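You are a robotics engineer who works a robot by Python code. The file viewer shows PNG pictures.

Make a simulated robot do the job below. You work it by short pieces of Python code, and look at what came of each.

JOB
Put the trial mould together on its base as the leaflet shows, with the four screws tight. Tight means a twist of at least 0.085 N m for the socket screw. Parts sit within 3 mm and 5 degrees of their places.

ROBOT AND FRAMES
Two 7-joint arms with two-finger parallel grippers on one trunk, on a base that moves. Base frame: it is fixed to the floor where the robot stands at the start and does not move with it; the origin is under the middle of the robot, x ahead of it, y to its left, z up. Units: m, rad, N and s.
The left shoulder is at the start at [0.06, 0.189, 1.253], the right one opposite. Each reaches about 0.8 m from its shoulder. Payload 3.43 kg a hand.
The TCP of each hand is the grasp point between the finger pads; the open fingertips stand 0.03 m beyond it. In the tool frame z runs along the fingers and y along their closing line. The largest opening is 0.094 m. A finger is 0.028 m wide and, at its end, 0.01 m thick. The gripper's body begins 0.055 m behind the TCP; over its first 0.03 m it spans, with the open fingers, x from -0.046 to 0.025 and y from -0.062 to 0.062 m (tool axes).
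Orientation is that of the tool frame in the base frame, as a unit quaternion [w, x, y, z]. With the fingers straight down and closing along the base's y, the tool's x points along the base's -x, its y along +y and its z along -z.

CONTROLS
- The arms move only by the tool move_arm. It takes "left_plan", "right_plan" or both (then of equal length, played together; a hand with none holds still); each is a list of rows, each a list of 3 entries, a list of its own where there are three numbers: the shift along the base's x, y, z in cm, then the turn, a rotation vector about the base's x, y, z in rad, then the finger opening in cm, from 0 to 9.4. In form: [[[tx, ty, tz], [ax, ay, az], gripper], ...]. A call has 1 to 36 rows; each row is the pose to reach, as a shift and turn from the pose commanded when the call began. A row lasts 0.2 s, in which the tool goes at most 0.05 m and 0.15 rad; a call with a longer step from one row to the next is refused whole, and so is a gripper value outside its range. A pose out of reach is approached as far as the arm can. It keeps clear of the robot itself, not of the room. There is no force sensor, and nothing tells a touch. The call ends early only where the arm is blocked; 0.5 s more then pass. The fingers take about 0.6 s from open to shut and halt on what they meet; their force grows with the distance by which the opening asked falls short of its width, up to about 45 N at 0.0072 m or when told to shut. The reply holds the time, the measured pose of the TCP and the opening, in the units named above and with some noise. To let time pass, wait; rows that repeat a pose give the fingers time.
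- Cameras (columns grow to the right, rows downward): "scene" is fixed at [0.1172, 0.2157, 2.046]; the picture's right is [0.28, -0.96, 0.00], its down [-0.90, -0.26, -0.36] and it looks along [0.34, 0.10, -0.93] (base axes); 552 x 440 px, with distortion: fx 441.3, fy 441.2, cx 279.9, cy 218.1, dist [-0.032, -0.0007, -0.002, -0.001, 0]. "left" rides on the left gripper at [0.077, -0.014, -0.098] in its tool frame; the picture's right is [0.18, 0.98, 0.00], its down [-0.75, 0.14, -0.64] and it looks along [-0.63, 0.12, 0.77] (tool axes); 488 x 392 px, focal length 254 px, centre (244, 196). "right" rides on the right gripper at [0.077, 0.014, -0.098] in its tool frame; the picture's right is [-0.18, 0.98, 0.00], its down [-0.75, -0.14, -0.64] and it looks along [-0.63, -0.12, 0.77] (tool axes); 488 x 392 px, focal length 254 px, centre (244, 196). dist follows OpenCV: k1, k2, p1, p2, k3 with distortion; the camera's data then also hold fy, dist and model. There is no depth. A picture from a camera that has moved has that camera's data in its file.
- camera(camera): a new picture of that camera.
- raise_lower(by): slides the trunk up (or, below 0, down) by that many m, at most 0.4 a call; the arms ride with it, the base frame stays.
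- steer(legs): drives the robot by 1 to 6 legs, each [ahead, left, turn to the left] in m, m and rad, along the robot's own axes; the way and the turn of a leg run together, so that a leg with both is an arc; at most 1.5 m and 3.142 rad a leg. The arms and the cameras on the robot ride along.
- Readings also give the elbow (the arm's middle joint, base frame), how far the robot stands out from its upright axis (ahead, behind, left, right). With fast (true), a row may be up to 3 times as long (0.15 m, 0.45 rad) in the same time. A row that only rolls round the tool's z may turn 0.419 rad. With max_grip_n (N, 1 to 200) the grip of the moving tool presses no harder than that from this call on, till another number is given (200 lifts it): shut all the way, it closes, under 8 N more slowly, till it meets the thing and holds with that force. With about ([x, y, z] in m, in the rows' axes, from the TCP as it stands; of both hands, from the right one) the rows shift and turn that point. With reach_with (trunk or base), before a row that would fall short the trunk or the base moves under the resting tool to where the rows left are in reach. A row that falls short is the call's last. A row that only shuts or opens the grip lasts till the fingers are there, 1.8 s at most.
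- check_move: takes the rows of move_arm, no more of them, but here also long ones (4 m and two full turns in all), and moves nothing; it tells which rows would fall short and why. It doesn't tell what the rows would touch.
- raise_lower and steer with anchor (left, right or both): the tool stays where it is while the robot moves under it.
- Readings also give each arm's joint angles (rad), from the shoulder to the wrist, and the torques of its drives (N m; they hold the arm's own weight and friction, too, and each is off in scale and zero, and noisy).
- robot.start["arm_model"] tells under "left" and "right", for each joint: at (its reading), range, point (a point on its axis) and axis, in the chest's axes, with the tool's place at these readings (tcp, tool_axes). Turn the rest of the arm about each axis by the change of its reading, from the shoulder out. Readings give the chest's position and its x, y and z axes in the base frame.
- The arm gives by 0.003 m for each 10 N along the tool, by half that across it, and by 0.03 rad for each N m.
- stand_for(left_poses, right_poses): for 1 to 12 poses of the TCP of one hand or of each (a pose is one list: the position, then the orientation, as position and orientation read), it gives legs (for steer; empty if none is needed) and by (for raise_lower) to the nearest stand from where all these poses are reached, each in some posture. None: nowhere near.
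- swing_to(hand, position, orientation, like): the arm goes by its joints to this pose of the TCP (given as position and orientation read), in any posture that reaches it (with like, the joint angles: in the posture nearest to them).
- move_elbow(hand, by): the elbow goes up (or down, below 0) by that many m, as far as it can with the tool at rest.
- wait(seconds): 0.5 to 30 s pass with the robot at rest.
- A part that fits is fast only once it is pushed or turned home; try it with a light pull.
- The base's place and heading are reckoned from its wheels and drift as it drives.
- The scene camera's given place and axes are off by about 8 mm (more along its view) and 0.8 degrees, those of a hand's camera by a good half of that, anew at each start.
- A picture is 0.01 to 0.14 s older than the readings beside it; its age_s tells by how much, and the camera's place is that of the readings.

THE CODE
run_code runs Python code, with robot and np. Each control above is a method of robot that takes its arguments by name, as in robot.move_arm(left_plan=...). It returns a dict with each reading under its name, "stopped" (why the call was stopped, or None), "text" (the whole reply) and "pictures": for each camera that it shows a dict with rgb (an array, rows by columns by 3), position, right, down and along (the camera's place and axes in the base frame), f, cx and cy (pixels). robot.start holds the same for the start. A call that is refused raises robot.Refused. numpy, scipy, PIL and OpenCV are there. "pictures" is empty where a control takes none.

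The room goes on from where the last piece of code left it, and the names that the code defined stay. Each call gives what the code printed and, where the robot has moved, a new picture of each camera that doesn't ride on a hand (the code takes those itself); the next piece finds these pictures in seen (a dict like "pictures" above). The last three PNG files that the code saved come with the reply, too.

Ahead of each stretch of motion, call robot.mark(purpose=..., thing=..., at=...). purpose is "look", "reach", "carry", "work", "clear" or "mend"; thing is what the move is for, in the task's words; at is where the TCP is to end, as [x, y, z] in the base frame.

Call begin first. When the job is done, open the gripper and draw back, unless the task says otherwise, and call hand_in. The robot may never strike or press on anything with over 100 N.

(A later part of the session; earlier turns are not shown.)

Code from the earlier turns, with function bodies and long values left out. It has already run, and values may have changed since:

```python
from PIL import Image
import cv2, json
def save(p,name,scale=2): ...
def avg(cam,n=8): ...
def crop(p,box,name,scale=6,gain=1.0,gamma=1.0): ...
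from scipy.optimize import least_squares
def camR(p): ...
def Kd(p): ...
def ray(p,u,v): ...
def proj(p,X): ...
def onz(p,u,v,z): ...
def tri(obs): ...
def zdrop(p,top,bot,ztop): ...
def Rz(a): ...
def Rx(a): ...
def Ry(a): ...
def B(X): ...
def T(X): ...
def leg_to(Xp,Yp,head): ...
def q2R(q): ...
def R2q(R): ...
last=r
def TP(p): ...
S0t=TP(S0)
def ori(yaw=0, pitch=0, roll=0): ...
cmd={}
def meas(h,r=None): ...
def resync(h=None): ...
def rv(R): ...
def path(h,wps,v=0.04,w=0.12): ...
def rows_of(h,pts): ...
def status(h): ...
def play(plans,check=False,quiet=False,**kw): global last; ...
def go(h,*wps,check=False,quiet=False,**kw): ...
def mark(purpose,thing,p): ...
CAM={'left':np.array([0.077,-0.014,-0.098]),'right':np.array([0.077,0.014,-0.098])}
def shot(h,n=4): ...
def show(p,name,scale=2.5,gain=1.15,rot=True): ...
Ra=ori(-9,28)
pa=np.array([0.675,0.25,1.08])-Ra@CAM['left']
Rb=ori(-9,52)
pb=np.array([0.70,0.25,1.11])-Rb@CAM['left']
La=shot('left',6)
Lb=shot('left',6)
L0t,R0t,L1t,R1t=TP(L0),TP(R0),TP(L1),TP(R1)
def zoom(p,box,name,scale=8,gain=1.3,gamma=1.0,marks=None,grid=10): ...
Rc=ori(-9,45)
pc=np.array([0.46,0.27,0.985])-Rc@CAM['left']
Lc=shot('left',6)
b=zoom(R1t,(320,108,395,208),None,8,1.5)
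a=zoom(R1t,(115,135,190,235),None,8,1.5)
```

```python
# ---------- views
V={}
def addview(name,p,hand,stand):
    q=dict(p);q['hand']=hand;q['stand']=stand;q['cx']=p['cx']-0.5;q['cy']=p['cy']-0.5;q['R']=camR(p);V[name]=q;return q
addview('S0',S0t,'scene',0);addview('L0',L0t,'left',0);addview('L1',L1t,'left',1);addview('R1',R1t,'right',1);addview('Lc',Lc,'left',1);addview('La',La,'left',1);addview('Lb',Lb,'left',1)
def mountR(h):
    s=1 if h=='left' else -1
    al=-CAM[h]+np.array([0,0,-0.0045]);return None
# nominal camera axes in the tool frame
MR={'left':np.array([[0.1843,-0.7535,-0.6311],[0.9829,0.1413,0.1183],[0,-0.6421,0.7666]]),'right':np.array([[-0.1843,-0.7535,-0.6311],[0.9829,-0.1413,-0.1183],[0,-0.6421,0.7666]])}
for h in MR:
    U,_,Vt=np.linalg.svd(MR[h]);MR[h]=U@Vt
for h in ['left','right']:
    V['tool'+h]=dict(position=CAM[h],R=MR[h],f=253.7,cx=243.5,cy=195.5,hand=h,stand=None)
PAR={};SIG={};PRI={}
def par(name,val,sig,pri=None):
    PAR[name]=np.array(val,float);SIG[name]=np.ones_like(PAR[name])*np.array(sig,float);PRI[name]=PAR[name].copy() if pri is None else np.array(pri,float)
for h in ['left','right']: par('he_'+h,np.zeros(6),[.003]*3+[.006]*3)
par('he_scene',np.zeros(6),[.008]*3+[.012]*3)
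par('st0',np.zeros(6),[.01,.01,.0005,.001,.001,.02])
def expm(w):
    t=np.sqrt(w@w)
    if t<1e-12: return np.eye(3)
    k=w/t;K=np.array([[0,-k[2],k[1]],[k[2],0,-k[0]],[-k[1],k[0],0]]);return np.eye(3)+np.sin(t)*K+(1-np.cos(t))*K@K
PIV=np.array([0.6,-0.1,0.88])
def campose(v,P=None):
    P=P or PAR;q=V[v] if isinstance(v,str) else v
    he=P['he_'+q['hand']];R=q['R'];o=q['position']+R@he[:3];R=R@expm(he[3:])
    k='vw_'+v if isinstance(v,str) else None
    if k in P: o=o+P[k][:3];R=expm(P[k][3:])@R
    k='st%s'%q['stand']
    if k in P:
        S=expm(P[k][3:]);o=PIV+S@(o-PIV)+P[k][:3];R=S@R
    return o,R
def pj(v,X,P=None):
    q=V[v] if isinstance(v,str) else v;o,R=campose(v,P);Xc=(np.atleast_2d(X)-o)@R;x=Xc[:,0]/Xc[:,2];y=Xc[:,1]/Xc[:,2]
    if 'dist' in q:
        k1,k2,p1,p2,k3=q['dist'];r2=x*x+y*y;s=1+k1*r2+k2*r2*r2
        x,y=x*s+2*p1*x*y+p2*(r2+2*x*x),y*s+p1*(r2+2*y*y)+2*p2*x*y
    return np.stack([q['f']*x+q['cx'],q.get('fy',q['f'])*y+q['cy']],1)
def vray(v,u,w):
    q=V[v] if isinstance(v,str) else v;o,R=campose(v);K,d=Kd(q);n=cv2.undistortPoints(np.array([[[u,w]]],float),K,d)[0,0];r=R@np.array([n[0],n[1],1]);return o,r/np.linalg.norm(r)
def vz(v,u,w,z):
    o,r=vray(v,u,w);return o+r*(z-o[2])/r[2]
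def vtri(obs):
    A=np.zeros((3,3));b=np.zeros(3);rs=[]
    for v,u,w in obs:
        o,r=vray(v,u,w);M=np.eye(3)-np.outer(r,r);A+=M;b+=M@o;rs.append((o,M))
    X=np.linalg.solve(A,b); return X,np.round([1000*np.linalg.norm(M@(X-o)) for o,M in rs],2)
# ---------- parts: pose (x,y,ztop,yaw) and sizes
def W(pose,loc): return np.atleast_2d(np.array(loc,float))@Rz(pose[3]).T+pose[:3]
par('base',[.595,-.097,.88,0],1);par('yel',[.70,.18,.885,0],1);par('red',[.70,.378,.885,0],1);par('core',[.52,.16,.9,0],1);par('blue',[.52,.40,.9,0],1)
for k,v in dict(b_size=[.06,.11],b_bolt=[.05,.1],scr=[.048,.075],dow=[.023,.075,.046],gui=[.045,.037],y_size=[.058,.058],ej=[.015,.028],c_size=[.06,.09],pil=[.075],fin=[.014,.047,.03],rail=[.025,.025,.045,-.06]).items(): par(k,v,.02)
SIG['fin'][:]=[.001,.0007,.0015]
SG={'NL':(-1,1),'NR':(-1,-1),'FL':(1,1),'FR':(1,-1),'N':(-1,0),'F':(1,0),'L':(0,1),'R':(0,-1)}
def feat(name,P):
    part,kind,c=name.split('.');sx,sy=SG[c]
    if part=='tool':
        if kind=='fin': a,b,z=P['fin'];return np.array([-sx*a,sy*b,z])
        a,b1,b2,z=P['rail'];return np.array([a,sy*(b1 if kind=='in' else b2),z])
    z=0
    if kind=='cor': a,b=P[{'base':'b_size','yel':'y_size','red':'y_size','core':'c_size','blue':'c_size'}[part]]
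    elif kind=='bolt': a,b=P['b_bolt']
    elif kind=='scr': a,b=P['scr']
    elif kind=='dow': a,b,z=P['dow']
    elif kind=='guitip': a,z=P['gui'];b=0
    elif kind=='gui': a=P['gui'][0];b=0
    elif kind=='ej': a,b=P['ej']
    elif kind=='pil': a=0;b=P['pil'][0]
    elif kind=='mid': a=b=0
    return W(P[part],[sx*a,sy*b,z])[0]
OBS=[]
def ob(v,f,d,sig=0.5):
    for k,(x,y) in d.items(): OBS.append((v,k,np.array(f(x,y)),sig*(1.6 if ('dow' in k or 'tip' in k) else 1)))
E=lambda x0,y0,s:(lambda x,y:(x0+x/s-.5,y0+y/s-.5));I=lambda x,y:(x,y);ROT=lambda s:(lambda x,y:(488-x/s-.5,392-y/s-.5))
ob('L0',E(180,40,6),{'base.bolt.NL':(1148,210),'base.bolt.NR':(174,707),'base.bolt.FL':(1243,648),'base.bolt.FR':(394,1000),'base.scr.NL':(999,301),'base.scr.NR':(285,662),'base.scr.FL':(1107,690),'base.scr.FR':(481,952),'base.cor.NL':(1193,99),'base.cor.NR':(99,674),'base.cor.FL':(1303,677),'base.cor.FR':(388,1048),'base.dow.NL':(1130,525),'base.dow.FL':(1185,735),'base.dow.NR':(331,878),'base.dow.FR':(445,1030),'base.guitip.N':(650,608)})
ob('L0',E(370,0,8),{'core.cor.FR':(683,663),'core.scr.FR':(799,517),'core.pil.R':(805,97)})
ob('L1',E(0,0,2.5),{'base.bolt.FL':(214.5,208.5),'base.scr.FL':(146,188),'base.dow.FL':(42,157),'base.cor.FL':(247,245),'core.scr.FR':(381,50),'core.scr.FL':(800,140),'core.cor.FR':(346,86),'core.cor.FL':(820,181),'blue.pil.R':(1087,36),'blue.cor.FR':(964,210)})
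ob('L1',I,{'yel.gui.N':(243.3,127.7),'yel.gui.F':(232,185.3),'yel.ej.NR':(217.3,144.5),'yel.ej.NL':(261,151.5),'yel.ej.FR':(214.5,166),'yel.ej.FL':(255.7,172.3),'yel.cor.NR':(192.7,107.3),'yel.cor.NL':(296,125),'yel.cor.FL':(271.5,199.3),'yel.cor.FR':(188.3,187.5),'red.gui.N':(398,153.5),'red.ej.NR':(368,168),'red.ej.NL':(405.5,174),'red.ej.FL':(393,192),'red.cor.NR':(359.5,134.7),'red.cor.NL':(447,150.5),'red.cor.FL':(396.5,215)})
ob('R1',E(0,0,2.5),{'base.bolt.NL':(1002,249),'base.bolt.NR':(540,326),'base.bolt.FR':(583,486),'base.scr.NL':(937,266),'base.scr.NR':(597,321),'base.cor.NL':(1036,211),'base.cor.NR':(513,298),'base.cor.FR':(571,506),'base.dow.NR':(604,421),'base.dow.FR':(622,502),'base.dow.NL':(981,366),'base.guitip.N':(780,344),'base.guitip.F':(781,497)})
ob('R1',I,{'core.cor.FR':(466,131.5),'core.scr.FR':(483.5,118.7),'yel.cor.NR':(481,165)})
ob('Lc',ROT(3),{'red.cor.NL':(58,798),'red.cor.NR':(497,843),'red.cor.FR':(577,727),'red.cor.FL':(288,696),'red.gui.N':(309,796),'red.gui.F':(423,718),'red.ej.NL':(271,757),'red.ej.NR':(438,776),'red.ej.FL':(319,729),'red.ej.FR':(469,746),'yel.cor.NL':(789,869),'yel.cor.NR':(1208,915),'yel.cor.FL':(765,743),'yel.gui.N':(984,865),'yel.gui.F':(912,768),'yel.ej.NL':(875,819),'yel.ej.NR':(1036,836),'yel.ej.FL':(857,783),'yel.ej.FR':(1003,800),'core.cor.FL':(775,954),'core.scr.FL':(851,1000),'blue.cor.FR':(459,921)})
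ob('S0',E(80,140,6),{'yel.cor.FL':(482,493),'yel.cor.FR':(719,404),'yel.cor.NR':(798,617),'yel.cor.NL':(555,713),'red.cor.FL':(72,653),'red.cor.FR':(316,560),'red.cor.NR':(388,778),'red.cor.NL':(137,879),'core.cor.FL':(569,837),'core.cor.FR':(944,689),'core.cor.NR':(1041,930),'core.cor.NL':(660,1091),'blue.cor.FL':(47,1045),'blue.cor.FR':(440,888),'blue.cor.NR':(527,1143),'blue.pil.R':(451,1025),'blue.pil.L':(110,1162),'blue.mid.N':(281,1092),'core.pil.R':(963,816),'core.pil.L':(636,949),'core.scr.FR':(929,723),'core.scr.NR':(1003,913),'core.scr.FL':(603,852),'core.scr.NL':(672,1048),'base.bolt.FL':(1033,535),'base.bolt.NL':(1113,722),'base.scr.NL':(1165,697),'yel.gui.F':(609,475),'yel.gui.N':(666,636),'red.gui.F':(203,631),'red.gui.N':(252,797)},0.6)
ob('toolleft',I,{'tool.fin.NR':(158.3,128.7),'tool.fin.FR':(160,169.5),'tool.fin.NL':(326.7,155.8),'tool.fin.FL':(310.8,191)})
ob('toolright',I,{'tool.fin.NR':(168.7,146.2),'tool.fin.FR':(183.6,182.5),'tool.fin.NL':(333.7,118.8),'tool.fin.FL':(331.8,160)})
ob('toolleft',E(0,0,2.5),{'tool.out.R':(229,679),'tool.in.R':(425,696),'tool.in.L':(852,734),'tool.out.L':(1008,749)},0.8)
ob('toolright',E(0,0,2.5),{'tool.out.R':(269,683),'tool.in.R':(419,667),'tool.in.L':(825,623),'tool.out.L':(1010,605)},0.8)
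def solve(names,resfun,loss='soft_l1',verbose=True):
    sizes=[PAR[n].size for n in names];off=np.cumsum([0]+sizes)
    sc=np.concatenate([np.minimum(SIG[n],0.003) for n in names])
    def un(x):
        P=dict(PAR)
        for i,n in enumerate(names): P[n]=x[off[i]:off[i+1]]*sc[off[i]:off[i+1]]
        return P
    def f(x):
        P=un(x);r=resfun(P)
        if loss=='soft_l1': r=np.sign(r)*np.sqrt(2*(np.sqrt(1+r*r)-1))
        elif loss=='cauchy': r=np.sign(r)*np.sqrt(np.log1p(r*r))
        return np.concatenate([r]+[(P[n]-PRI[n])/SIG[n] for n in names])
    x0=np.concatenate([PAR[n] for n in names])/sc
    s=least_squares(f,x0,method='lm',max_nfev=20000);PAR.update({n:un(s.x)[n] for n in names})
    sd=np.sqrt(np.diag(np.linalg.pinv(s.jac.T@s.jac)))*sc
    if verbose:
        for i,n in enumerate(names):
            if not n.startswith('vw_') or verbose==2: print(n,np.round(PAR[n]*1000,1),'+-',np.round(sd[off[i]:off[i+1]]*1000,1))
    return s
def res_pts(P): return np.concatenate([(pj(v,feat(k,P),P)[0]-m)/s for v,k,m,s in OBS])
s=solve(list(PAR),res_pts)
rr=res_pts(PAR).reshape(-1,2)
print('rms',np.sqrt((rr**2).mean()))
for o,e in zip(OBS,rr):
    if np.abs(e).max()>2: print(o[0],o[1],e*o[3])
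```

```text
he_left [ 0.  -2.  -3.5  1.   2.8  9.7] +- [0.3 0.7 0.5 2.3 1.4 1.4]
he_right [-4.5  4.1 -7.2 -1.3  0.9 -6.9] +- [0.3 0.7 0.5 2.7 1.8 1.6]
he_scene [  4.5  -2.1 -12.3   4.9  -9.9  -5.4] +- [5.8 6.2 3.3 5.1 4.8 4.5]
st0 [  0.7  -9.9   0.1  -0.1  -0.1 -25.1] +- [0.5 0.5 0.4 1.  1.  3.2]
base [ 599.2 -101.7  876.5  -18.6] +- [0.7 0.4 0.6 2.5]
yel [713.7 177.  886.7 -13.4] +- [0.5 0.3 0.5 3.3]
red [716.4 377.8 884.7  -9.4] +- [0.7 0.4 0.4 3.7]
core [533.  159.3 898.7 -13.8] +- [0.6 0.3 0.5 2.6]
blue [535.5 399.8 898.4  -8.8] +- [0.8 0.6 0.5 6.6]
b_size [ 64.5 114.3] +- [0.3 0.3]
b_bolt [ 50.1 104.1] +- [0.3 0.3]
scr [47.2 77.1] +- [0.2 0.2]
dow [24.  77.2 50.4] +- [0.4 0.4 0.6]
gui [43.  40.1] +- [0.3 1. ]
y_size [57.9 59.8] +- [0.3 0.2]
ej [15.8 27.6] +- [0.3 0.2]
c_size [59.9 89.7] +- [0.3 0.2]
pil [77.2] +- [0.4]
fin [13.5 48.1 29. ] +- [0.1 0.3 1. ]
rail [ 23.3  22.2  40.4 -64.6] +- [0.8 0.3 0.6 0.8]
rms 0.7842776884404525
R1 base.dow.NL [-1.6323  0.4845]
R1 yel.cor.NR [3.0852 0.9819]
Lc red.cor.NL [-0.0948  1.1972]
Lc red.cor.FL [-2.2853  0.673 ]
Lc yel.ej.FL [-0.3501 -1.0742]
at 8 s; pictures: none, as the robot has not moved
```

```python
print('leaf BR',vtri([('Lc',94.8,120.2),('L0',845/2-.5,408/2-.5),('S0',20+1426/7-.5,90+718/7-.5)]))
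def vdrop(v,top,bot,ztop):
    Tp=vz(v,*top,ztop); o,r=vray(v,*bot); t=np.linalg.norm((Tp-o)[:2])/np.linalg.norm(r[:2]); return Tp,o+r*t
print('base',vdrop('L0',E(180,40,6)(1193,99),E(180,40,6)(1160,79),PAR['base'][2]))
print('base',vdrop('R1',E(0,0,2.5)(1036,211),E(0,0,2.5)(1019,200),PAR['base'][2]))
print('base',vdrop('L1',E(0,0,2.5)(247,245),E(0,0,2.5)(261,234),PAR['base'][2]))
print('yel',vdrop('Lc',(84.6,86.6),(86.3,76.8),PAR['yel'][2]),vdrop('Lc',(224.3,102),(225.3,91.8),PAR['yel'][2]))
print('red',vdrop('Lc',ROT(3)(497,843),ROT(3)(496,865),PAR['red'][2]))
print('core',vdrop('R1',(466,131.5),(453.5,123.5),PAR['core'][2]))
print('blue',vdrop('Lc',ROT(3)(459,921),ROT(3)(452,1010),PAR['blue'][2]))
zt=0.862
print('batten',vz('Lc',128.3,74.3,zt),vz('Lc',202.3,82,zt),vz('Lc',*ROT(3)(193,858),zt),vz('Lc',*ROT(3)(426,880),zt))
for u,v in [(97,117.5),(125,121.5),(235,132.5),(243,133.5)]: print('leaf foot',vz('Lc',u,v,zt))
for x,y in [(100,1093),(700,1135),(1300,1170)]: print('leaf edge La',vz('La',*ROT(3)(x,y),zt+0.002))
for nm,a,b in [('13',(581,775),(677,577)),('grid',(548,958+140),(652,741))]:
    print(nm,vtri([('La',*ROT(3)(*a)),('Lc',*ROT(3)(*b))]))
print('8',vtri([('La',*ROT(3)(622,490)),('Lb',*ROT(3)(531,958)),('Lc',*ROT(3)(702,445))]))
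print('9',vtri([('La',*ROT(3)(897,511)),('Lb',*ROT(3)(857,1000)),('Lc',*ROT(3)(846,462))]))
print('ring',vtri([('La',*ROT(3)(1000,905)),('Lc',*ROT(3)(904,651)),('L1',*E(0,0,2.5)(544,597))]))
S2=TP(avg('scene',8));zoom(S2,(70,190,230,300),'a.png',8,2.0)
```

```text
leaf BR (array([0.796 , 0.0353, 0.8661]), array([1.07, 1.41, 0.4 ]))
base (array([0.5368, 0.0139, 0.8765]), array([0.5366, 0.0142, 0.8618]))
base (array([0.537 , 0.0141, 0.8765]), array([0.5368, 0.0143, 0.8614]))
base (array([0.6655, 0.012 , 0.8765]), array([0.6656, 0.0121, 0.8614]))
yel (array([0.6544, 0.119 , 0.8867]), array([0.6544, 0.1189, 0.878 ])) (array([0.6561, 0.2377, 0.8867]), array([0.656 , 0.2374, 0.8778]))
red (array([0.6573, 0.3188, 0.8847]), array([0.6573, 0.3185, 0.8784]))
core (array([0.5918, 0.0689, 0.8987]), array([0.5921, 0.0687, 0.8774]))
blue (array([0.5946, 0.3096, 0.8984]), array([0.5946, 0.3094, 0.8801]))
batten [0.6726 0.1437 0.862 ] [0.673  0.2126 0.862 ] [0.6749 0.4116 0.862 ] [0.6759 0.3433 0.862 ]
leaf foot [0.7987 0.0364 0.862 ]
leaf foot [0.8028 0.0753 0.862 ]
leaf foot [0.7991 0.2353 0.862 ]
leaf foot [0.7996 0.2466 0.862 ]
leaf edge La [0.8014 0.4018 0.864 ]
leaf edge La [0.8004 0.2425 0.864 ]
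leaf edge La [0.8011 0.0789 0.864 ]
13 (array([0.8417, 0.2836, 0.9468]), array([1.17, 1.17]))
grid (array([0.8022, 0.2848, 0.8724]), array([1.44, 1.44]))
8 (array([0.8814, 0.2791, 1.0173]), array([0.82, 1.1 , 1.75]))
9 (array([0.8786, 0.1998, 1.0181]), array([0.46, 0.58, 0.71]))
ring (array([0.8276, 0.1661, 0.9241]), array([0.21, 1.42, 1.27]))
at 8 s; pictures: a.png
```

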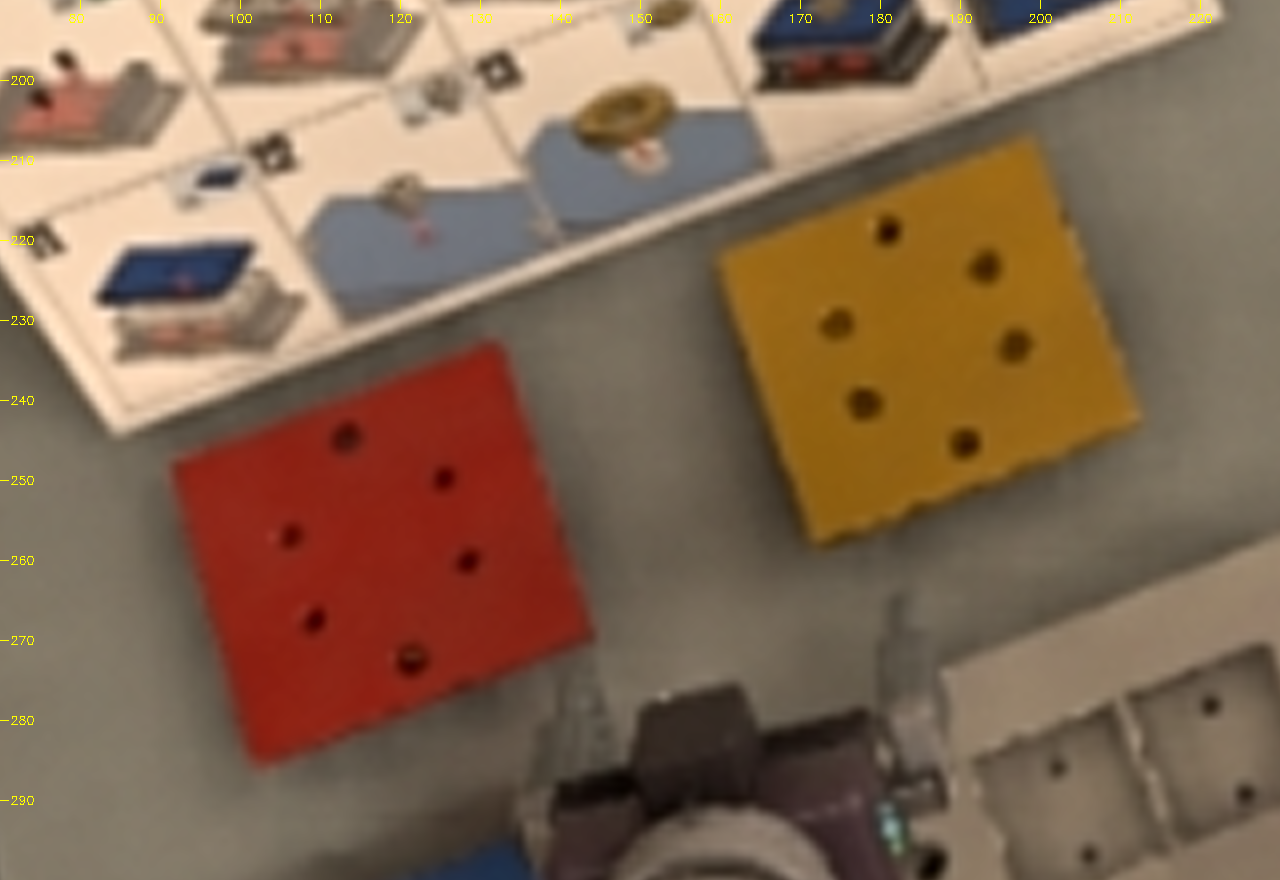

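```python
CAM={'left':np.array([0.0768,-0.0144,-0.0977]),'right':np.array([0.0768,0.0144,-0.0977])}
for h in CAM: V['tool'+h]['position']=CAM[h]
print(vdrop('R1',E(0,0,2.5)(134,376),E(0,0,2.5)(184,337),0.9015),vdrop('R1',E(0,0,2.5)(168,423),E(0,0,2.5)(210,379),0.9015))
for u,v in [(759,957),(809,937),(911,893),(962,876)]: print(vz('S0',*E(290,70,7)(u,v),.9015))
for u,v in [(126,404),(82,412)]: print('R1',vz('R1',*E(0,0,2.5)(u,v),.9015))
for u,v in [(1183,174),(1221,146),(1296,92),(1331,66)]: print(vz('S0',*E(80,140,6)(u,v),.9015))
for u,v in [(661,1100),(880,1005),(950,1120),(725,1218)]: print('cradle',vz('S0',*E(290,70,7)(u,v),.88))
def camtool(p,h):
    R=camR(p)@MR[h].T;return p['position']-R@CAM[h],R
for nm,p,pc_,Rc_ in [('La',La,pa,Ra),('Lb',Lb,pb,Rb),('Lc',Lc,pc,Rc)]:
    a,b=camtool(p,'left');print(nm,(a-pc_)*1000,rv(b@Rc_.T)*1000)
print(last['text'])
```

```text
(array([ 0.5248, -0.3902,  0.9015]), array([ 0.5261, -0.3896,  0.8597])) (array([ 0.551 , -0.3911,  0.9015]), array([ 0.5509, -0.3912,  0.8594]))
[ 0.5392 -0.4023  0.9015]
[ 0.5388 -0.4253  0.9015]
[ 0.5391 -0.4733  0.9015]
[ 0.5373 -0.4964  0.9015]
R1 [ 0.5375 -0.404   0.9015]
R1 [ 0.5375 -0.4279  0.9015]
[ 0.7876 -0.1341  0.9015]
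[ 0.7943 -0.1573  0.9015]
[ 0.807  -0.2034  0.9015]
[ 0.8134 -0.2254  0.9015]
cradle [ 0.5057 -0.3443  0.88  ]
cradle [ 0.5062 -0.4468  0.88  ]
cradle [ 0.4509 -0.4479  0.88  ]
cradle [ 0.451 -0.344  0.88 ]
La [-2.6076 -0.0099 -2.2872] [-0.5401  2.2704  6.5316]
Lb [-1.3128 -0.5583 -0.5809] [-2.8872 -3.023   5.0645]
Lc [-2.5193  0.6353 -1.2794] [ 1.3867 -2.0707 -1.0452]
time_s: 8.5
left_position: [0.2868, 0.5721, 0.9682]
left_orientation: [0.369, -0.238, 0.893, 0.099]
left_gripper_width: 0.094
left_joint angles: [0.621, -0.023, 1.681, 1.23, 2.145, 0.623, -2.841]
left_joint torques: [0.34, -7.78, -8.09, -2.32, 0.24, 0.92, 0.05]
left_elbow: [0.1328, 0.4001, 1.3685]
right_position: [0.4877, 0.1936, 1.0524]
right_orientation: [-0.001, -0.328, 0.945, -0.001]
right_gripper_width: 0.0938
right_joint angles: [-0.293, 0.222, 0.524, 2.08, 0.0, 0.316, 0.293]
right_joint torques: [0.36, -8.24, -6.94, -3.05, -0.03, 0.08, 0.09]
right_elbow: [0.4194, 0.0972, 1.5034]
left joints allow a turn about the tool's z of: [0.175, -6.283]
trunk travel left (down, up): [-0.825, 0.165]
robot x, y, heading: [0.1605, 0.07, 0.663]
stands out: [0.449, 0.246, 0.387, 0.27]
chest position: [0.1604, 0.0714, 1.2562]
chest axes: [[0.7864, 0.6177, -0.0009], [-0.6177, 0.7864, -0.0007], [0.0003, 0.0012, 1.0]]
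at 8 s; pictures: none, as the robot has not moved
```

```python
LOG=[]
def look(h,name=None,n=4):
    p=shot(h,n);name=name or '%s%d'%(h[0],len(V));q=addview(name,p,h,STAND)
    tp,tR=camtool(p,h);q['tp'],q['tR'],q['w']=tp,tR,last[h+'_gripper_width'];q['cmd']=cmd[h]
    pm,Rm=meas(h);LOG.append((h,name,tR.T@(pm-tp),rv(tR.T@Rm)))
    print(name,'tool',tp,'err_mm',np.round((tp-cmd[h][0])*1000,2),'rot_mrad',np.round(rv(tR@cmd[h][1].T)*1000,1))
    return name
STAND=1
def now(h):
    p=TP(robot.camera(camera=h)['pictures'][h]);return camtool(p,h)
def err(h):
    tp,tR=now(h);return tp-cmd[h][0],rv(tR@cmd[h][1].T)
p=np.array([0.538,-0.451,0.985])
w=[dict(p=[0.52,-0.33,1.04],R=ori(55),g=0.07,w=0.14),dict(p=p,R=ori(89),g=0.046,w=0.12)]
go('right',*w,check=True)
mark('reach','spacer block',[0.538,-0.451,0.905])
go('right',*w);v=look('right','r_sp2a');show(V[v],'a.png',3,1.1,False)
```

```text
right every row is in reach
t 11.4 right p=[ 0.5369 -0.45    0.9858] err_mm=[-1.1  1.   0.8] rot_mrad=[ 4. -0. -5.] w=0.046
r_sp2a tool [ 0.5375 -0.4493  0.984 ] err_mm [-0.53  1.72 -1.02] rot_mrad [ 3.8  0.3 -4.1]
at 11 s; pictures: scene, a.png
```

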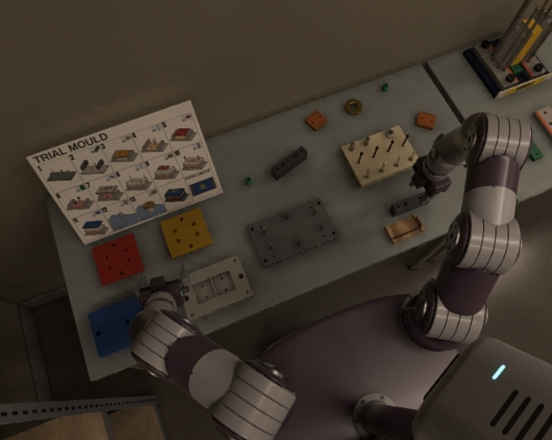

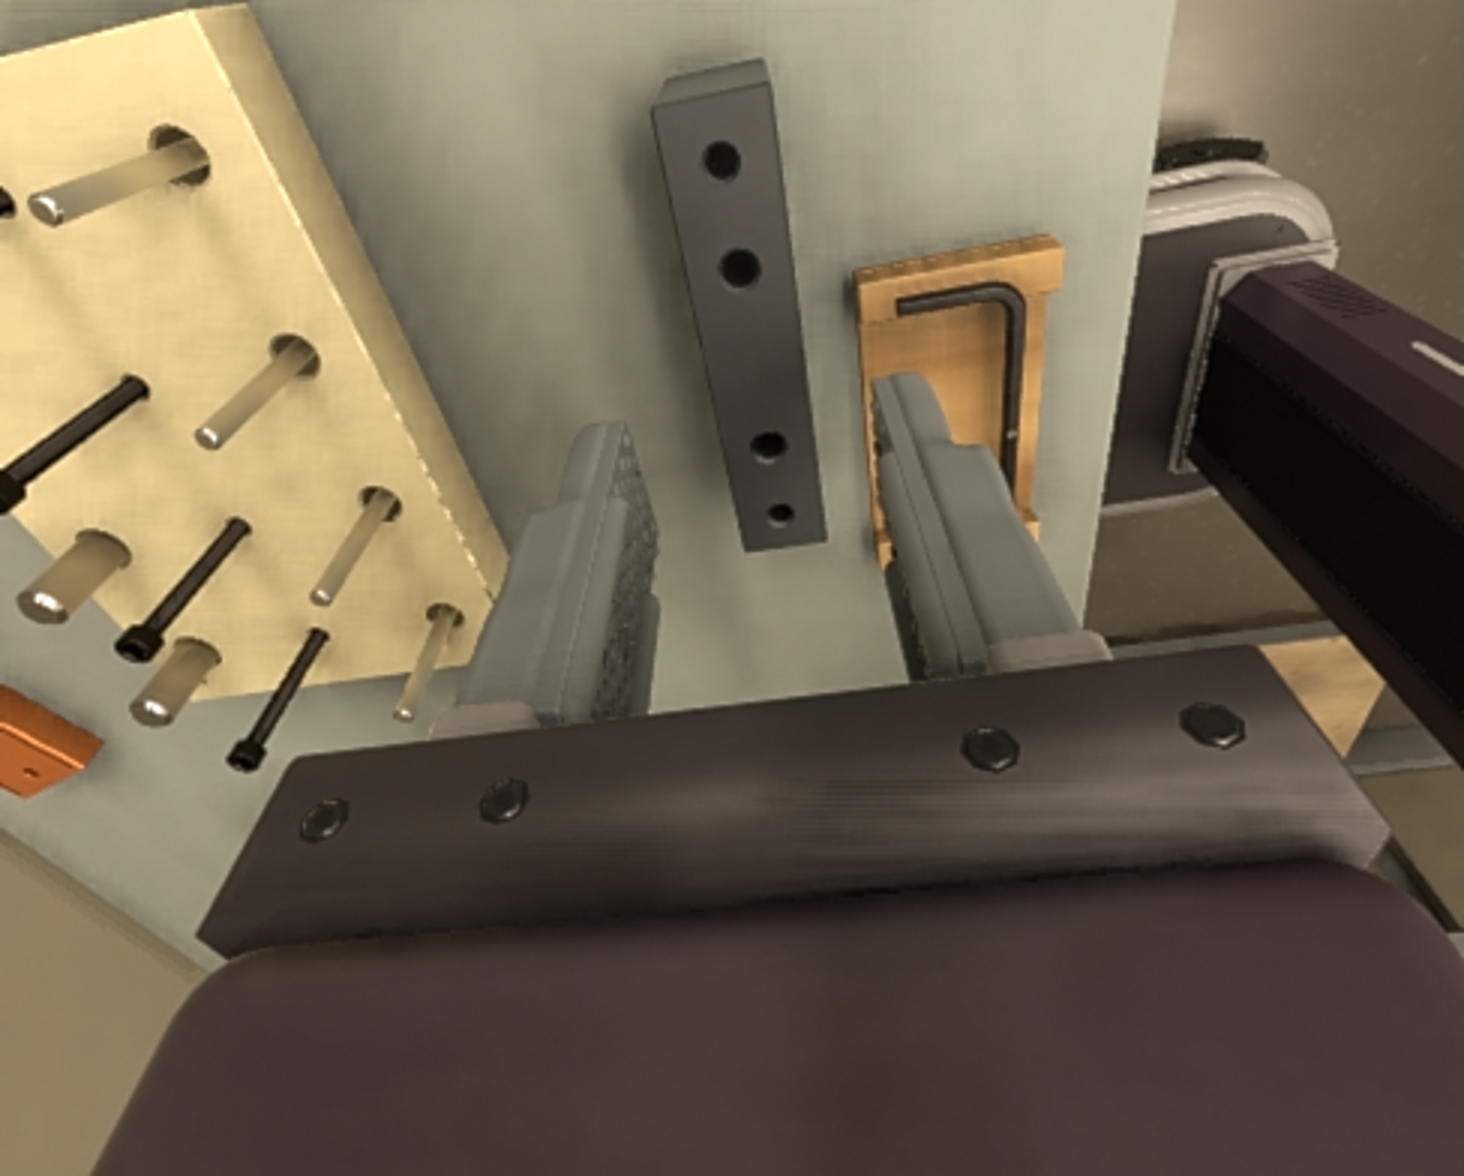

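```python
from scipy.ndimage import map_coordinates
def PW(pose,loc):   # pose: x,y,z,yaw[,rx,ry]
    R=Rz(pose[3]) if len(pose)==4 else expm(np.array([pose[4],pose[5],0]))@Rz(pose[3])
    return np.atleast_2d(np.array(loc,float))@R.T+pose[:3]
def line(part,fa,fb): return lambda P,t,o: PW(P[part],np.outer(1-t,fa(P))+np.outer(t,fb(P)))
def circ(part,fc,fr,a0=0,a1=360):
    def f(P,t,o):
        a=np.radians(a0+(a1-a0)*t);r=fr(P);return PW(P[part],np.array(fc(P))+np.stack([r*np.cos(a),r*np.sin(a),0*a],1))
    return f
def sil(part,fa,fb,fr,s):
    def f(P,t,o):
        X=PW(P[part],np.outer(1-t,fa(P))+np.outer(t,fb(P)));A,Bb=PW(P[part],[fa(P),fb(P)]);n=np.cross(Bb-A,A-o);n/=np.linalg.norm(n);return X+s*fr(P)*n
    return f
def gmask(v,pad=2):
    q=V[v];h=q['hand'];m=np.zeros(q['rgb'].shape[:2],np.uint8)
    if h=='scene': return m
    w=q.get('w',0.094)/2+0.001
    def hull(X):
        u=pj('tool'+h,np.array(X));cv2.fillConvexPoly(m,cv2.convexHull(np.round(u).astype(np.int32)),1)
    for s in (-1,1):
        hull([[x,s*y,z] for x in(-.0137,.0137) for y in(w,w+.0105) for z in(.0295,-.04)])
        hull([[x,s*y,z] for x in(-.0137,.0137) for y in(w-.002,w+.017) for z in(.012,-.055)])
    hull([[x,y,z] for x in(-.02,.024) for y in(-.056,.056) for z in(-.055,-.075)])
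    m[290:]=1
    return cv2.dilate(m,np.ones((2*pad+1,2*pad+1),np.uint8))
def measure(v,cur,search=2.5,thr=4,extra=None,trim=0.06,pol=0):
    q=V[v];o,_=campose(v)
    u=pj(v,cur(PAR,np.linspace(0,1,20),o));Ln=np.linalg.norm(np.diff(u,axis=0),axis=1).sum()
    closed=np.linalg.norm(u[0]-u[-1])<1e-3
    n=int(np.clip(Ln/1.5,8,40));t=np.linspace(0,1,n,endpoint=False) if closed else np.linspace(trim,1-trim,n)
    u=pj(v,cur(PAR,t,o));d=pj(v,cur(PAR,t+1e-4,o))-u;d/=np.linalg.norm(d,axis=1)[:,None]+1e-12;nr=np.stack([-d[:,1],d[:,0]],1)
    if 'mask' not in q: q['mask']=gmask(v)
    H,Wd=q['mask'].shape;ok=(u[:,0]>3)&(u[:,0]<Wd-4)&(u[:,1]>3)&(u[:,1]<H-4)
    ui=np.clip(np.round(u).astype(int),0,[Wd-1,H-1]);ok&=q['mask'][ui[:,1],ui[:,0]]==0
    if extra is not None: ok&=extra(u)
    s=np.arange(-search-.5,search+.51,.25);pts=u[:,None]+s[None,:,None]*nr[:,None]
    if 'spl' not in q:
        from scipy.ndimage import spline_filter
        q['spl']=[spline_filter(q['rgb'][...,c].astype(float),3) for c in range(3)]
    pr=np.stack([map_coordinates(q['spl'][c],[pts[...,1],pts[...,0]],order=3,prefilter=False,mode='nearest') for c in range(3)],-1)
    dd=pr[:,4:]-pr[:,:-4];g=np.linalg.norm(dd,axis=2)/1.73;sc=s[2:-2]
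    if pol: g=np.maximum(0,pol*dd.mean(2))
    k=np.argmax(g*np.exp(-.5*(sc/(1.5*search))**2),1);i=np.arange(len(k))
    for _ in range(2): k=np.clip(k,1,g.shape[1]-2);k=k+np.argmax(np.stack([g[i,k-1],g[i,k],g[i,k+1]],1),1)-1
    ok&=(k>0)&(k<g.shape[1]-1)&(g[i,k]>thr);k=np.clip(k,1,g.shape[1]-2)
    den=g[i,k-1]-2*g[i,k]+g[i,k+1];off=sc[k]+.25*np.clip(.5*(g[i,k-1]-g[i,k+1])/np.minimum(den,-1e-6),-1,1)
    if ok.sum()<3: return None
    return dict(v=v,cur=cur,t=t[ok],m=(u+off[:,None]*nr)[ok],n=nr[ok],sig=0.3*np.sqrt(max(1,ok.sum()/6)))
def res_edges(M):
    def f(P):
        cp={v:campose(v,P)[0] for v in set(m['v'] for m in M)}
        return np.concatenate([((pj(m['v'],m['cur'](P,m['t'],cp[m['v']]),P)-m['m'])*m['n']).sum(1)/0.3 for m in M])
    w=np.concatenate([np.full(len(m['t']),0.3/m['sig']) for m in M])
    def g(P):
        r=f(P);return np.sign(r)*np.sqrt(np.log1p((r/1.5)**2))*1.5*w
    g.raw=f
    return g
def boxcurves(part,fs,fh,v,bottom=True,top=True):
    o,_=campose(v);C=[];cs=[(-1,-1),(1,-1),(1,1),(-1,1)];pose=PAR[part]
    cf=lambda c,k:(lambda P:np.array([c[0]*fs(P)[0],c[1]*fs(P)[1],-k*fh(P)]))
    vis=[]
    for i in range(4):
        a,b=cs[i],cs[(i+1)%4];mid=(cf(a,0)(PAR)+cf(b,0)(PAR))/2;nn=mid/np.linalg.norm(mid)
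        M_=PW(pose,mid)[0];N_=PW(pose,mid+nn)[0]-M_;c=N_@(o-M_)/np.linalg.norm(o-M_);vis.append(c)
        hp=np.linalg.norm(np.diff(pj(v,PW(pose,[mid,mid-[0,0,fh(PAR)]])),axis=0))
        if top and (c<0 or c>0.12): C.append(line(part,cf(a,0),cf(b,0)))
        if bottom and c>0.12: C.append(line(part,cf(a,1),cf(b,1)))
    for i in range(4):
        if bottom and max(vis[i],vis[i-1])>0.15 and fh(PAR)>0.012: C.append(line(part,cf(cs[i],0),cf(cs[i],1)))
    return C
def overlay(v,curs,name,box=None,scale=None,gain=1.3,M=None,pts=None):
    o,_=campose(v);ms=[pj(v,c(PAR,np.linspace(0,1,30),o)) for c in curs]
    if pts is not None: ms+=[p[None] for p in pj(v,pts)]
    H,Wd=V[v]['rgb'].shape[:2]
    if box is None:
        a=np.vstack(ms);box=(max(0,a[:,0].min()-12),max(0,a[:,1].min()-12),min(Wd,a[:,0].max()+12),min(H,a[:,1].max()+12))
    scale=scale or min(10,1300/(box[2]-box[0]),1100/(box[3]-box[1]))
    im=zoom(V[v],box,None,scale,gain,marks=ms)
    for m in (M or []):
        if m['v']==v:
            for p in m['m']: cv2.circle(im,tuple(int(round(x)) for x in (p-[int(box[0]),int(box[1])])*scale),1,(255,0,0),-1)
    if name: Image.fromarray(im).save(name)
    return im
def fit(names,pairs,searches=(4,2,1.5),verbose=True,extra=None,more=None):
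    for s in searches:
        M=[m for v,cf in pairs for c in cf(v) for m in [measure(v,c,s,extra=(extra or {}).get(v))] if m]
        g=res_edges(M);solve(names,g if more is None else (lambda P:np.concatenate([g(P),more(P)])),loss=None,verbose=verbose and s==searches[-1])
    r=g.raw(PAR)*.3
    if verbose: print('n',len(r),'median|r| px',round(float(np.median(np.abs(r))),3))
    return M
par('s_size',[.06,.0128,.042],.002);par('s_r',[.0047,.0037],.001)
def spacer_c(part):
    def cf(v):
        C=boxcurves(part,lambda P:P['s_size'],lambda P:P['s_size'][2],v)
        for s in(-1,1):
            C.append(circ(part,lambda P,s=s:[s*P['dow'][0],0,0],lambda P:P['s_r'][0]));C.append(circ(part,lambda P,s=s:[s*P['scr'][0],0,0],lambda P:P['s_r'][1]))
        return C
    return cf
hs=np.array([vz('r_sp2a',*E(0,0,3)(x,y),.9035) for x,y in [(721,160),(740,269),(768,445),(780,514)]]);print(hs)
c=hs.mean(0);d=hs[-1]-hs[0];par('sp2',[*c,np.arctan2(d[1],d[0])],1)
M=fit(['sp2','s_size','s_r'],[('r_sp2a',spacer_c('sp2')),('R1',spacer_c('sp2'))])
overlay('r_sp2a',spacer_c('sp2')('r_sp2a'),'a.png',M=M);overlay('R1',spacer_c('sp2')('R1'),'b.png',M=M)
```

```text
[[ 0.5355 -0.4941  0.9035]
 [ 0.5359 -0.4708  0.9035]
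 [ 0.5374 -0.4232  0.9035]
 [ 0.5378 -0.3997  0.9035]]
sp2 [ 536.2 -447.6  905.  1552.4] +- [0.1 0.1 0.1 1.3]
s_size [59.3 12.7 43.1] +- [0.1 0.1 0.3]
s_r [4.3 3.4] +- [0.1 0.1]
n 348 median|r| px 0.209
at 11 s; pictures: a.png, b.png
```

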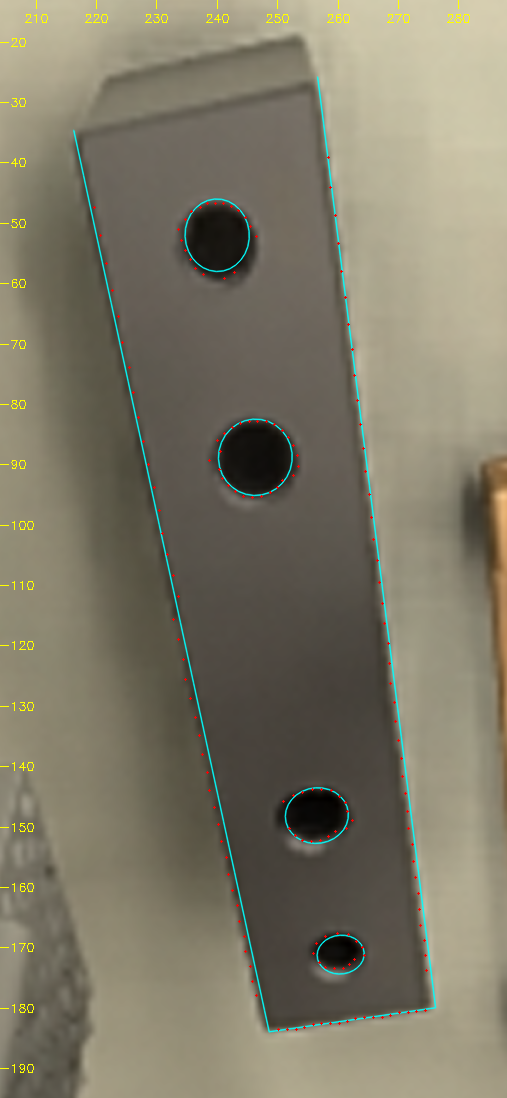

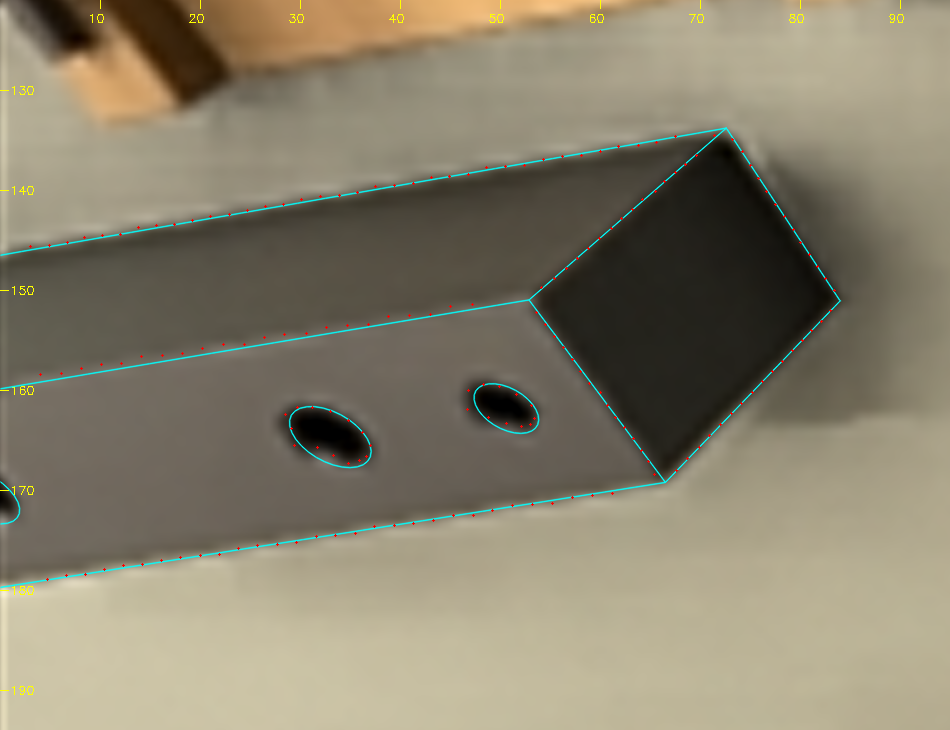

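```python
sp=PAR['sp2'].copy();e,er=err('right')
tg=np.array([sp[0],sp[1],sp[2]-0.0205+0.03]);Rg=ori(np.degrees(sp[3]))
mark('reach','spacer block',tg)
go('right',dict(p=tg-e+[0,0,.03],R=expm(-er)@Rg,g=0.039,v=0.03),dict(p=tg-e,v=0.015))
print(now('right')[0]-tg,rv(now('right')[1]@Rg.T))
go('right',dict(g=0.0,n=1))
v=look('right','r_sp2b');show(V[v],'a.png',3,1.1,False);print(last['right_joint torques'])
```

```text
t 13.2 right p=[ 0.5361 -0.4497  0.9155] err_mm=[-0.6 -0.4  0. ] rot_mrad=[ 5. -3.  2.] w=0.0389
[-0.0007 -0.0021  0.0008] [ 0.0007 -0.0022  0.0067]
t 14.2 right p=[ 0.5345 -0.4488  0.9157] err_mm=[-2.2  0.5  0.2] rot_mrad=[ 5. -1.  2.] w=0.0
r_sp2b tool [ 0.5343 -0.4495  0.9149] err_mm [-2.35 -0.2  -0.54] rot_mrad [ 4.1 -0.5  2.7]
[0.39, -12.71, -7.67, -2.78, -0.02, 0.05, 0.07]
at 14 s; pictures: scene, a.png
```

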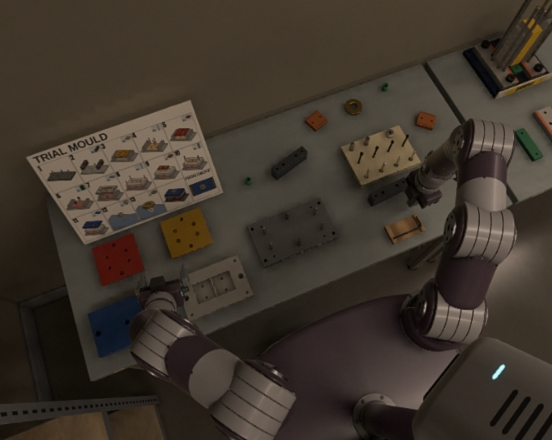

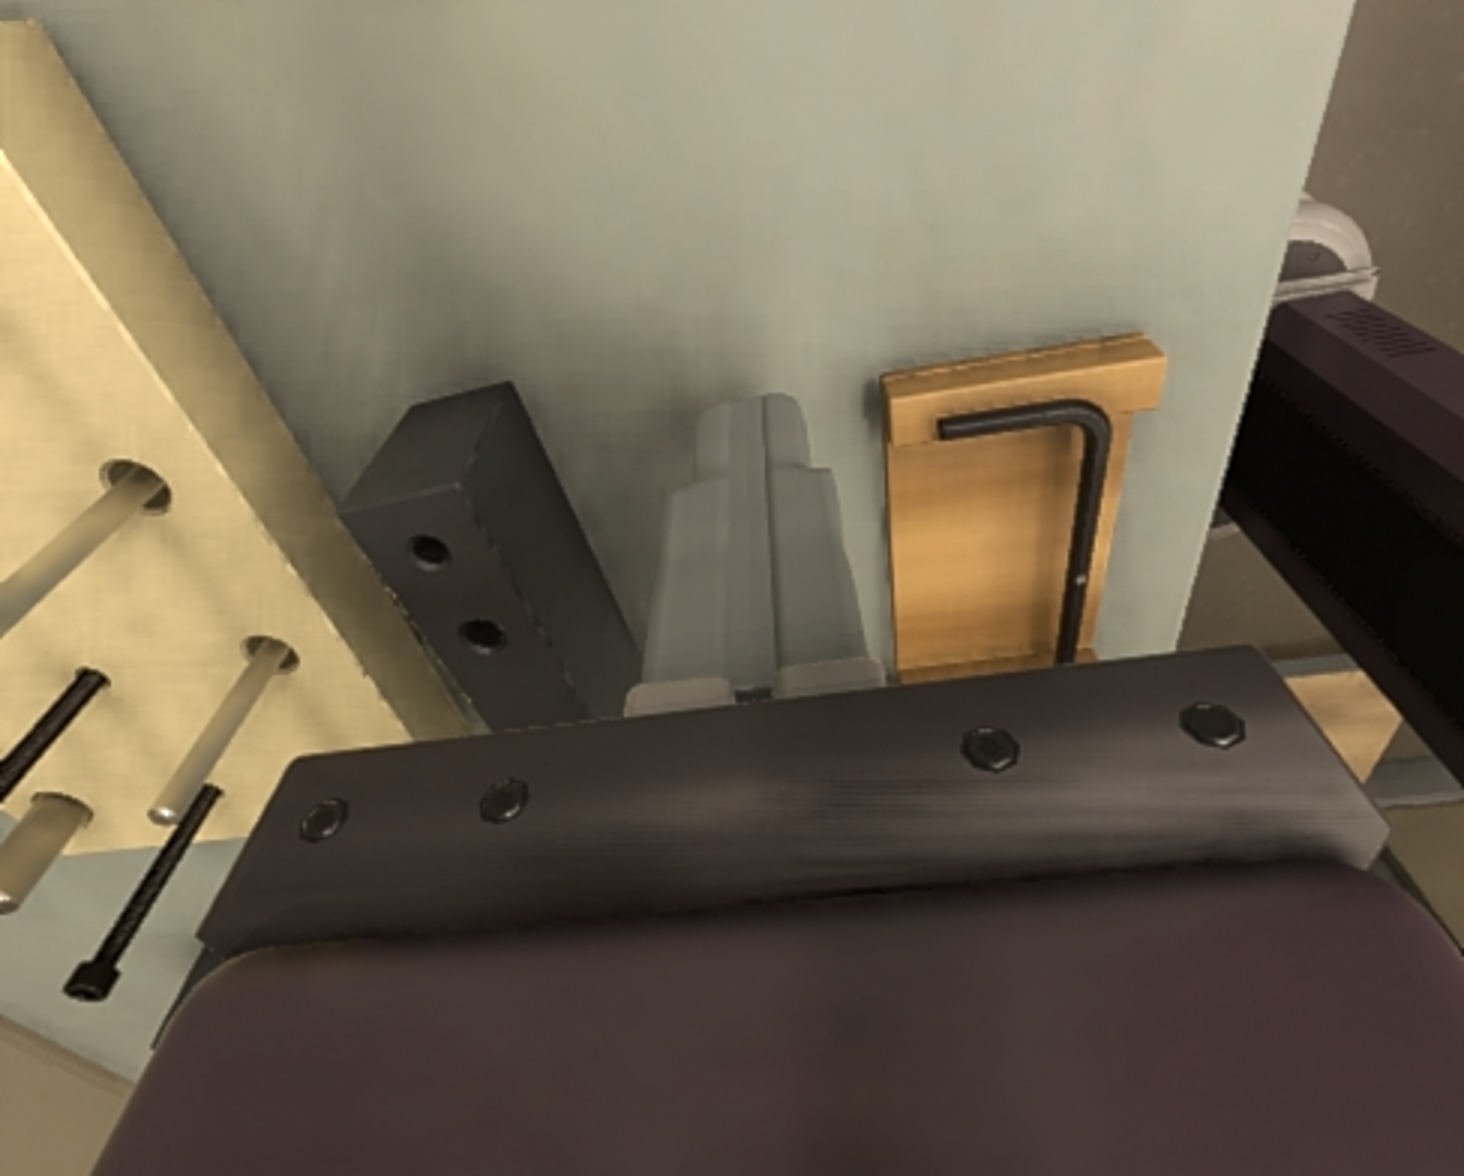

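```python
print(last['text'])
sp2_old=PAR['sp2'].copy()
hs=np.array([vz('r_sp2b',*E(0,0,3)(x,y),.905) for x,y in [(429,552),(483,635)]]);print(hs)
d=hs[1]-hs[0];d/=np.linalg.norm(d);PAR['sp2']=np.array([*(hs[0]+d*0.047),np.arctan2(d[1],d[0])]);PRI['sp2']=PAR['sp2'].copy()
M=fit(['sp2'],[('r_sp2b',spacer_c('sp2'))]);print(sp2_old,PAR['sp2'])
overlay('r_sp2b',spacer_c('sp2')('r_sp2b'),'a.png',M=M)
S3=TP(avg('scene',8))
a=zoom(S0t,(320,110,450,260),None,5,2.0);b=zoom(S2,(320,110,450,260),None,5,2.0);c=zoom(S3,(320,110,450,260),None,5,2.0)
Image.fromarray(np.hstack([a,c])).save('b.png')
for a,b in [((181,155),(135,486)),((295,356),(270,653))]:
    print(vtri([('r_sp2a',*E(0,0,3)(*a)),('r_sp2b',*E(0,0,3)(*b))]))
print('key',vtri([('r_sp2a',*E(0,0,3)(897,306)),('r_sp2b',*E(0,0,3)(939,429))]))
```

```text
time_s: 14.2
left_position: [0.2871, 0.5718, 0.9686]
left_orientation: [0.369, -0.236, 0.893, 0.099]
left_gripper_width: 0.094
left_joint angles: [0.625, -0.023, 1.679, 1.232, 2.142, 0.625, -2.841]
left_joint torques: [-0.01, -7.73, -8.02, -2.53, 0.15, 0.86, 0.08]
left_elbow: [0.1328, 0.4001, 1.3685]
right_position: [0.6978, -0.0136, 0.9157]
right_orientation: [-0.001, 0.9, -0.437, 0.0]
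right_gripper_width: 0.0
right_joint angles: [0.595, 0.78, 0.539, 1.574, 0.01, 0.246, -2.178]
right_joint torques: [0.39, -12.71, -7.67, -2.78, -0.02, 0.05, 0.07]
right_elbow: [0.5972, -0.0246, 1.375]
right joints allow a turn about the tool's z of: [5.061, -0.698]
trunk travel left (down, up): [-0.828, 0.162]
robot x, y, heading: [0.1605, 0.07, 0.661]
stands out: [0.449, 0.246, 0.386, 0.503]
chest position: [0.162, 0.0701, 1.2559]
chest axes: [[0.7864, 0.6177, -0.0013], [-0.6177, 0.7864, 0.0003], [0.0012, 0.0005, 1.0]]
[[ 0.5974 -0.4528  0.905 ]
 [ 0.5959 -0.4302  0.905 ]]
sp2 [ 595.5 -405.2  903.5 1621.8] +- [0.2 0.2 0.3 2.9]
n 181 median|r| px 0.278
[ 0.5362 -0.4476  0.905   1.5524] [ 0.5955 -0.4052  0.9035  1.6218]
(array([ 0.5899, -0.5131,  0.972 ]), array([15.02, 15.02]))
(array([ 0.5974, -0.4848,  0.9635]), array([13.19, 13.19]))
key (array([ 0.4958, -0.4436,  0.8752]), array([0.4, 0.4]))
at 14 s; pictures: a.png, b.png
```

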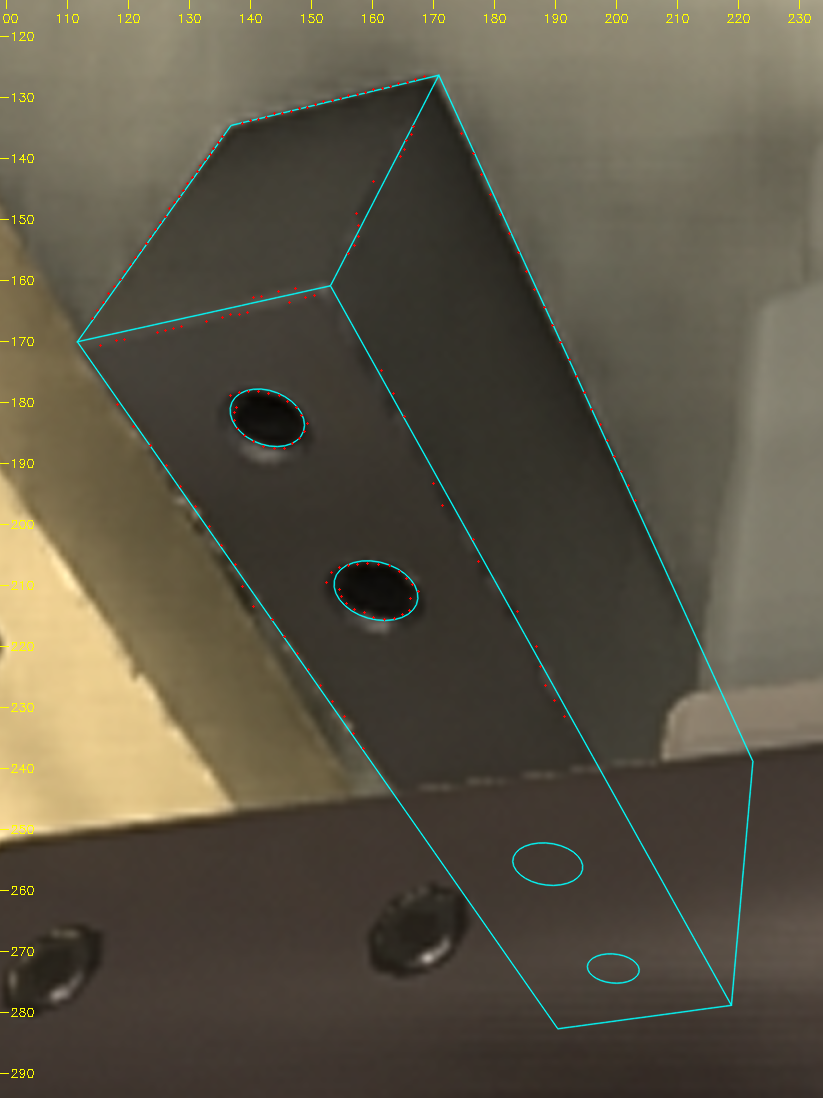

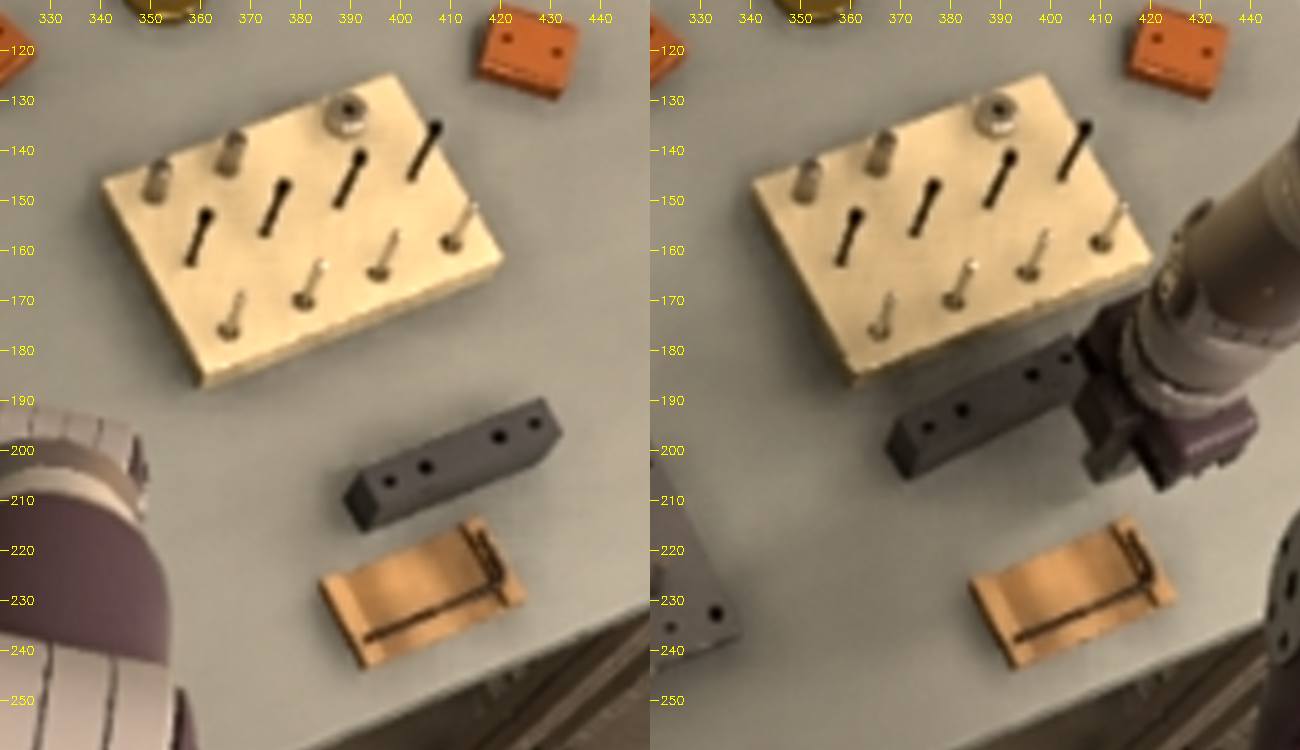

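```python
e3=E(0,0,3)
print(vz('r_sp2b',*e3(35,22),.862),vz('r_sp2b',*e3(470,728),.862),vz('r_sp2a',*e3(248,6),.862))
print(vtri([('r_sp2a',*e3(181,155)),('R1',*E(0,0,2.5)(111,583))]),vtri([('r_sp2a',*e3(295,356)),('r_sp2b',*e3(135,486)),('R1',*E(0,0,2.5)(182,575))]))
print('pin tip',vtri([('r_sp2a',*e3(322,597)),('r_sp2b',*e3(163,814))]))
sp=PAR['sp2'].copy();tg=np.array([sp[0],sp[1],0.905-0.0205+0.03]);Rg=ori(np.degrees(sp[3]))
mark('mend','spacer block',tg)
p0=cmd['right'][0]
go('right',dict(p=p0+[0.005,0.005,0.04],g=0.046,n=2),dict(p=[sp[0]-0.01,sp[1]-0.008,0.962],R=Rg,n=2),dict(p=[sp[0],sp[1],0.955],n=1))
v=look('right','r_sp2c');M=fit(['sp2'],[(v,spacer_c('sp2'))]);overlay(v,spacer_c('sp2')(v),'a.png',box=(0,0,488,300),M=M)
```

```text
[ 0.6407 -0.5416  0.862 ] [ 0.6435 -0.3554  0.862 ] [ 0.6413 -0.5406  0.862 ]
(array([ 0.6605, -0.5174,  0.8877]), array([0.03, 0.03])) (array([ 0.6619, -0.468 ,  0.8874]), array([0.48, 0.78, 0.52]))
pin tip (array([ 0.6642, -0.4168,  0.9313]), array([0.21, 0.21]))
t 15.6 right p=[ 0.592  -0.4067  0.9549] err_mm=[-3.5 -1.5 -0.1] rot_mrad=[ 3. -1.  0.] w=0.0458
r_sp2c tool [ 0.5935 -0.405   0.9546] err_mm [-1.92  0.22 -0.4 ] rot_mrad [ 2.5 -0.   0.3]
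sp2 [ 595.6 -405.4  904.5 1628.1] +- [0.1 0.1 0.2 2. ]
n 198 median|r| px 0.255
at 16 s; pictures: scene, a.png
```

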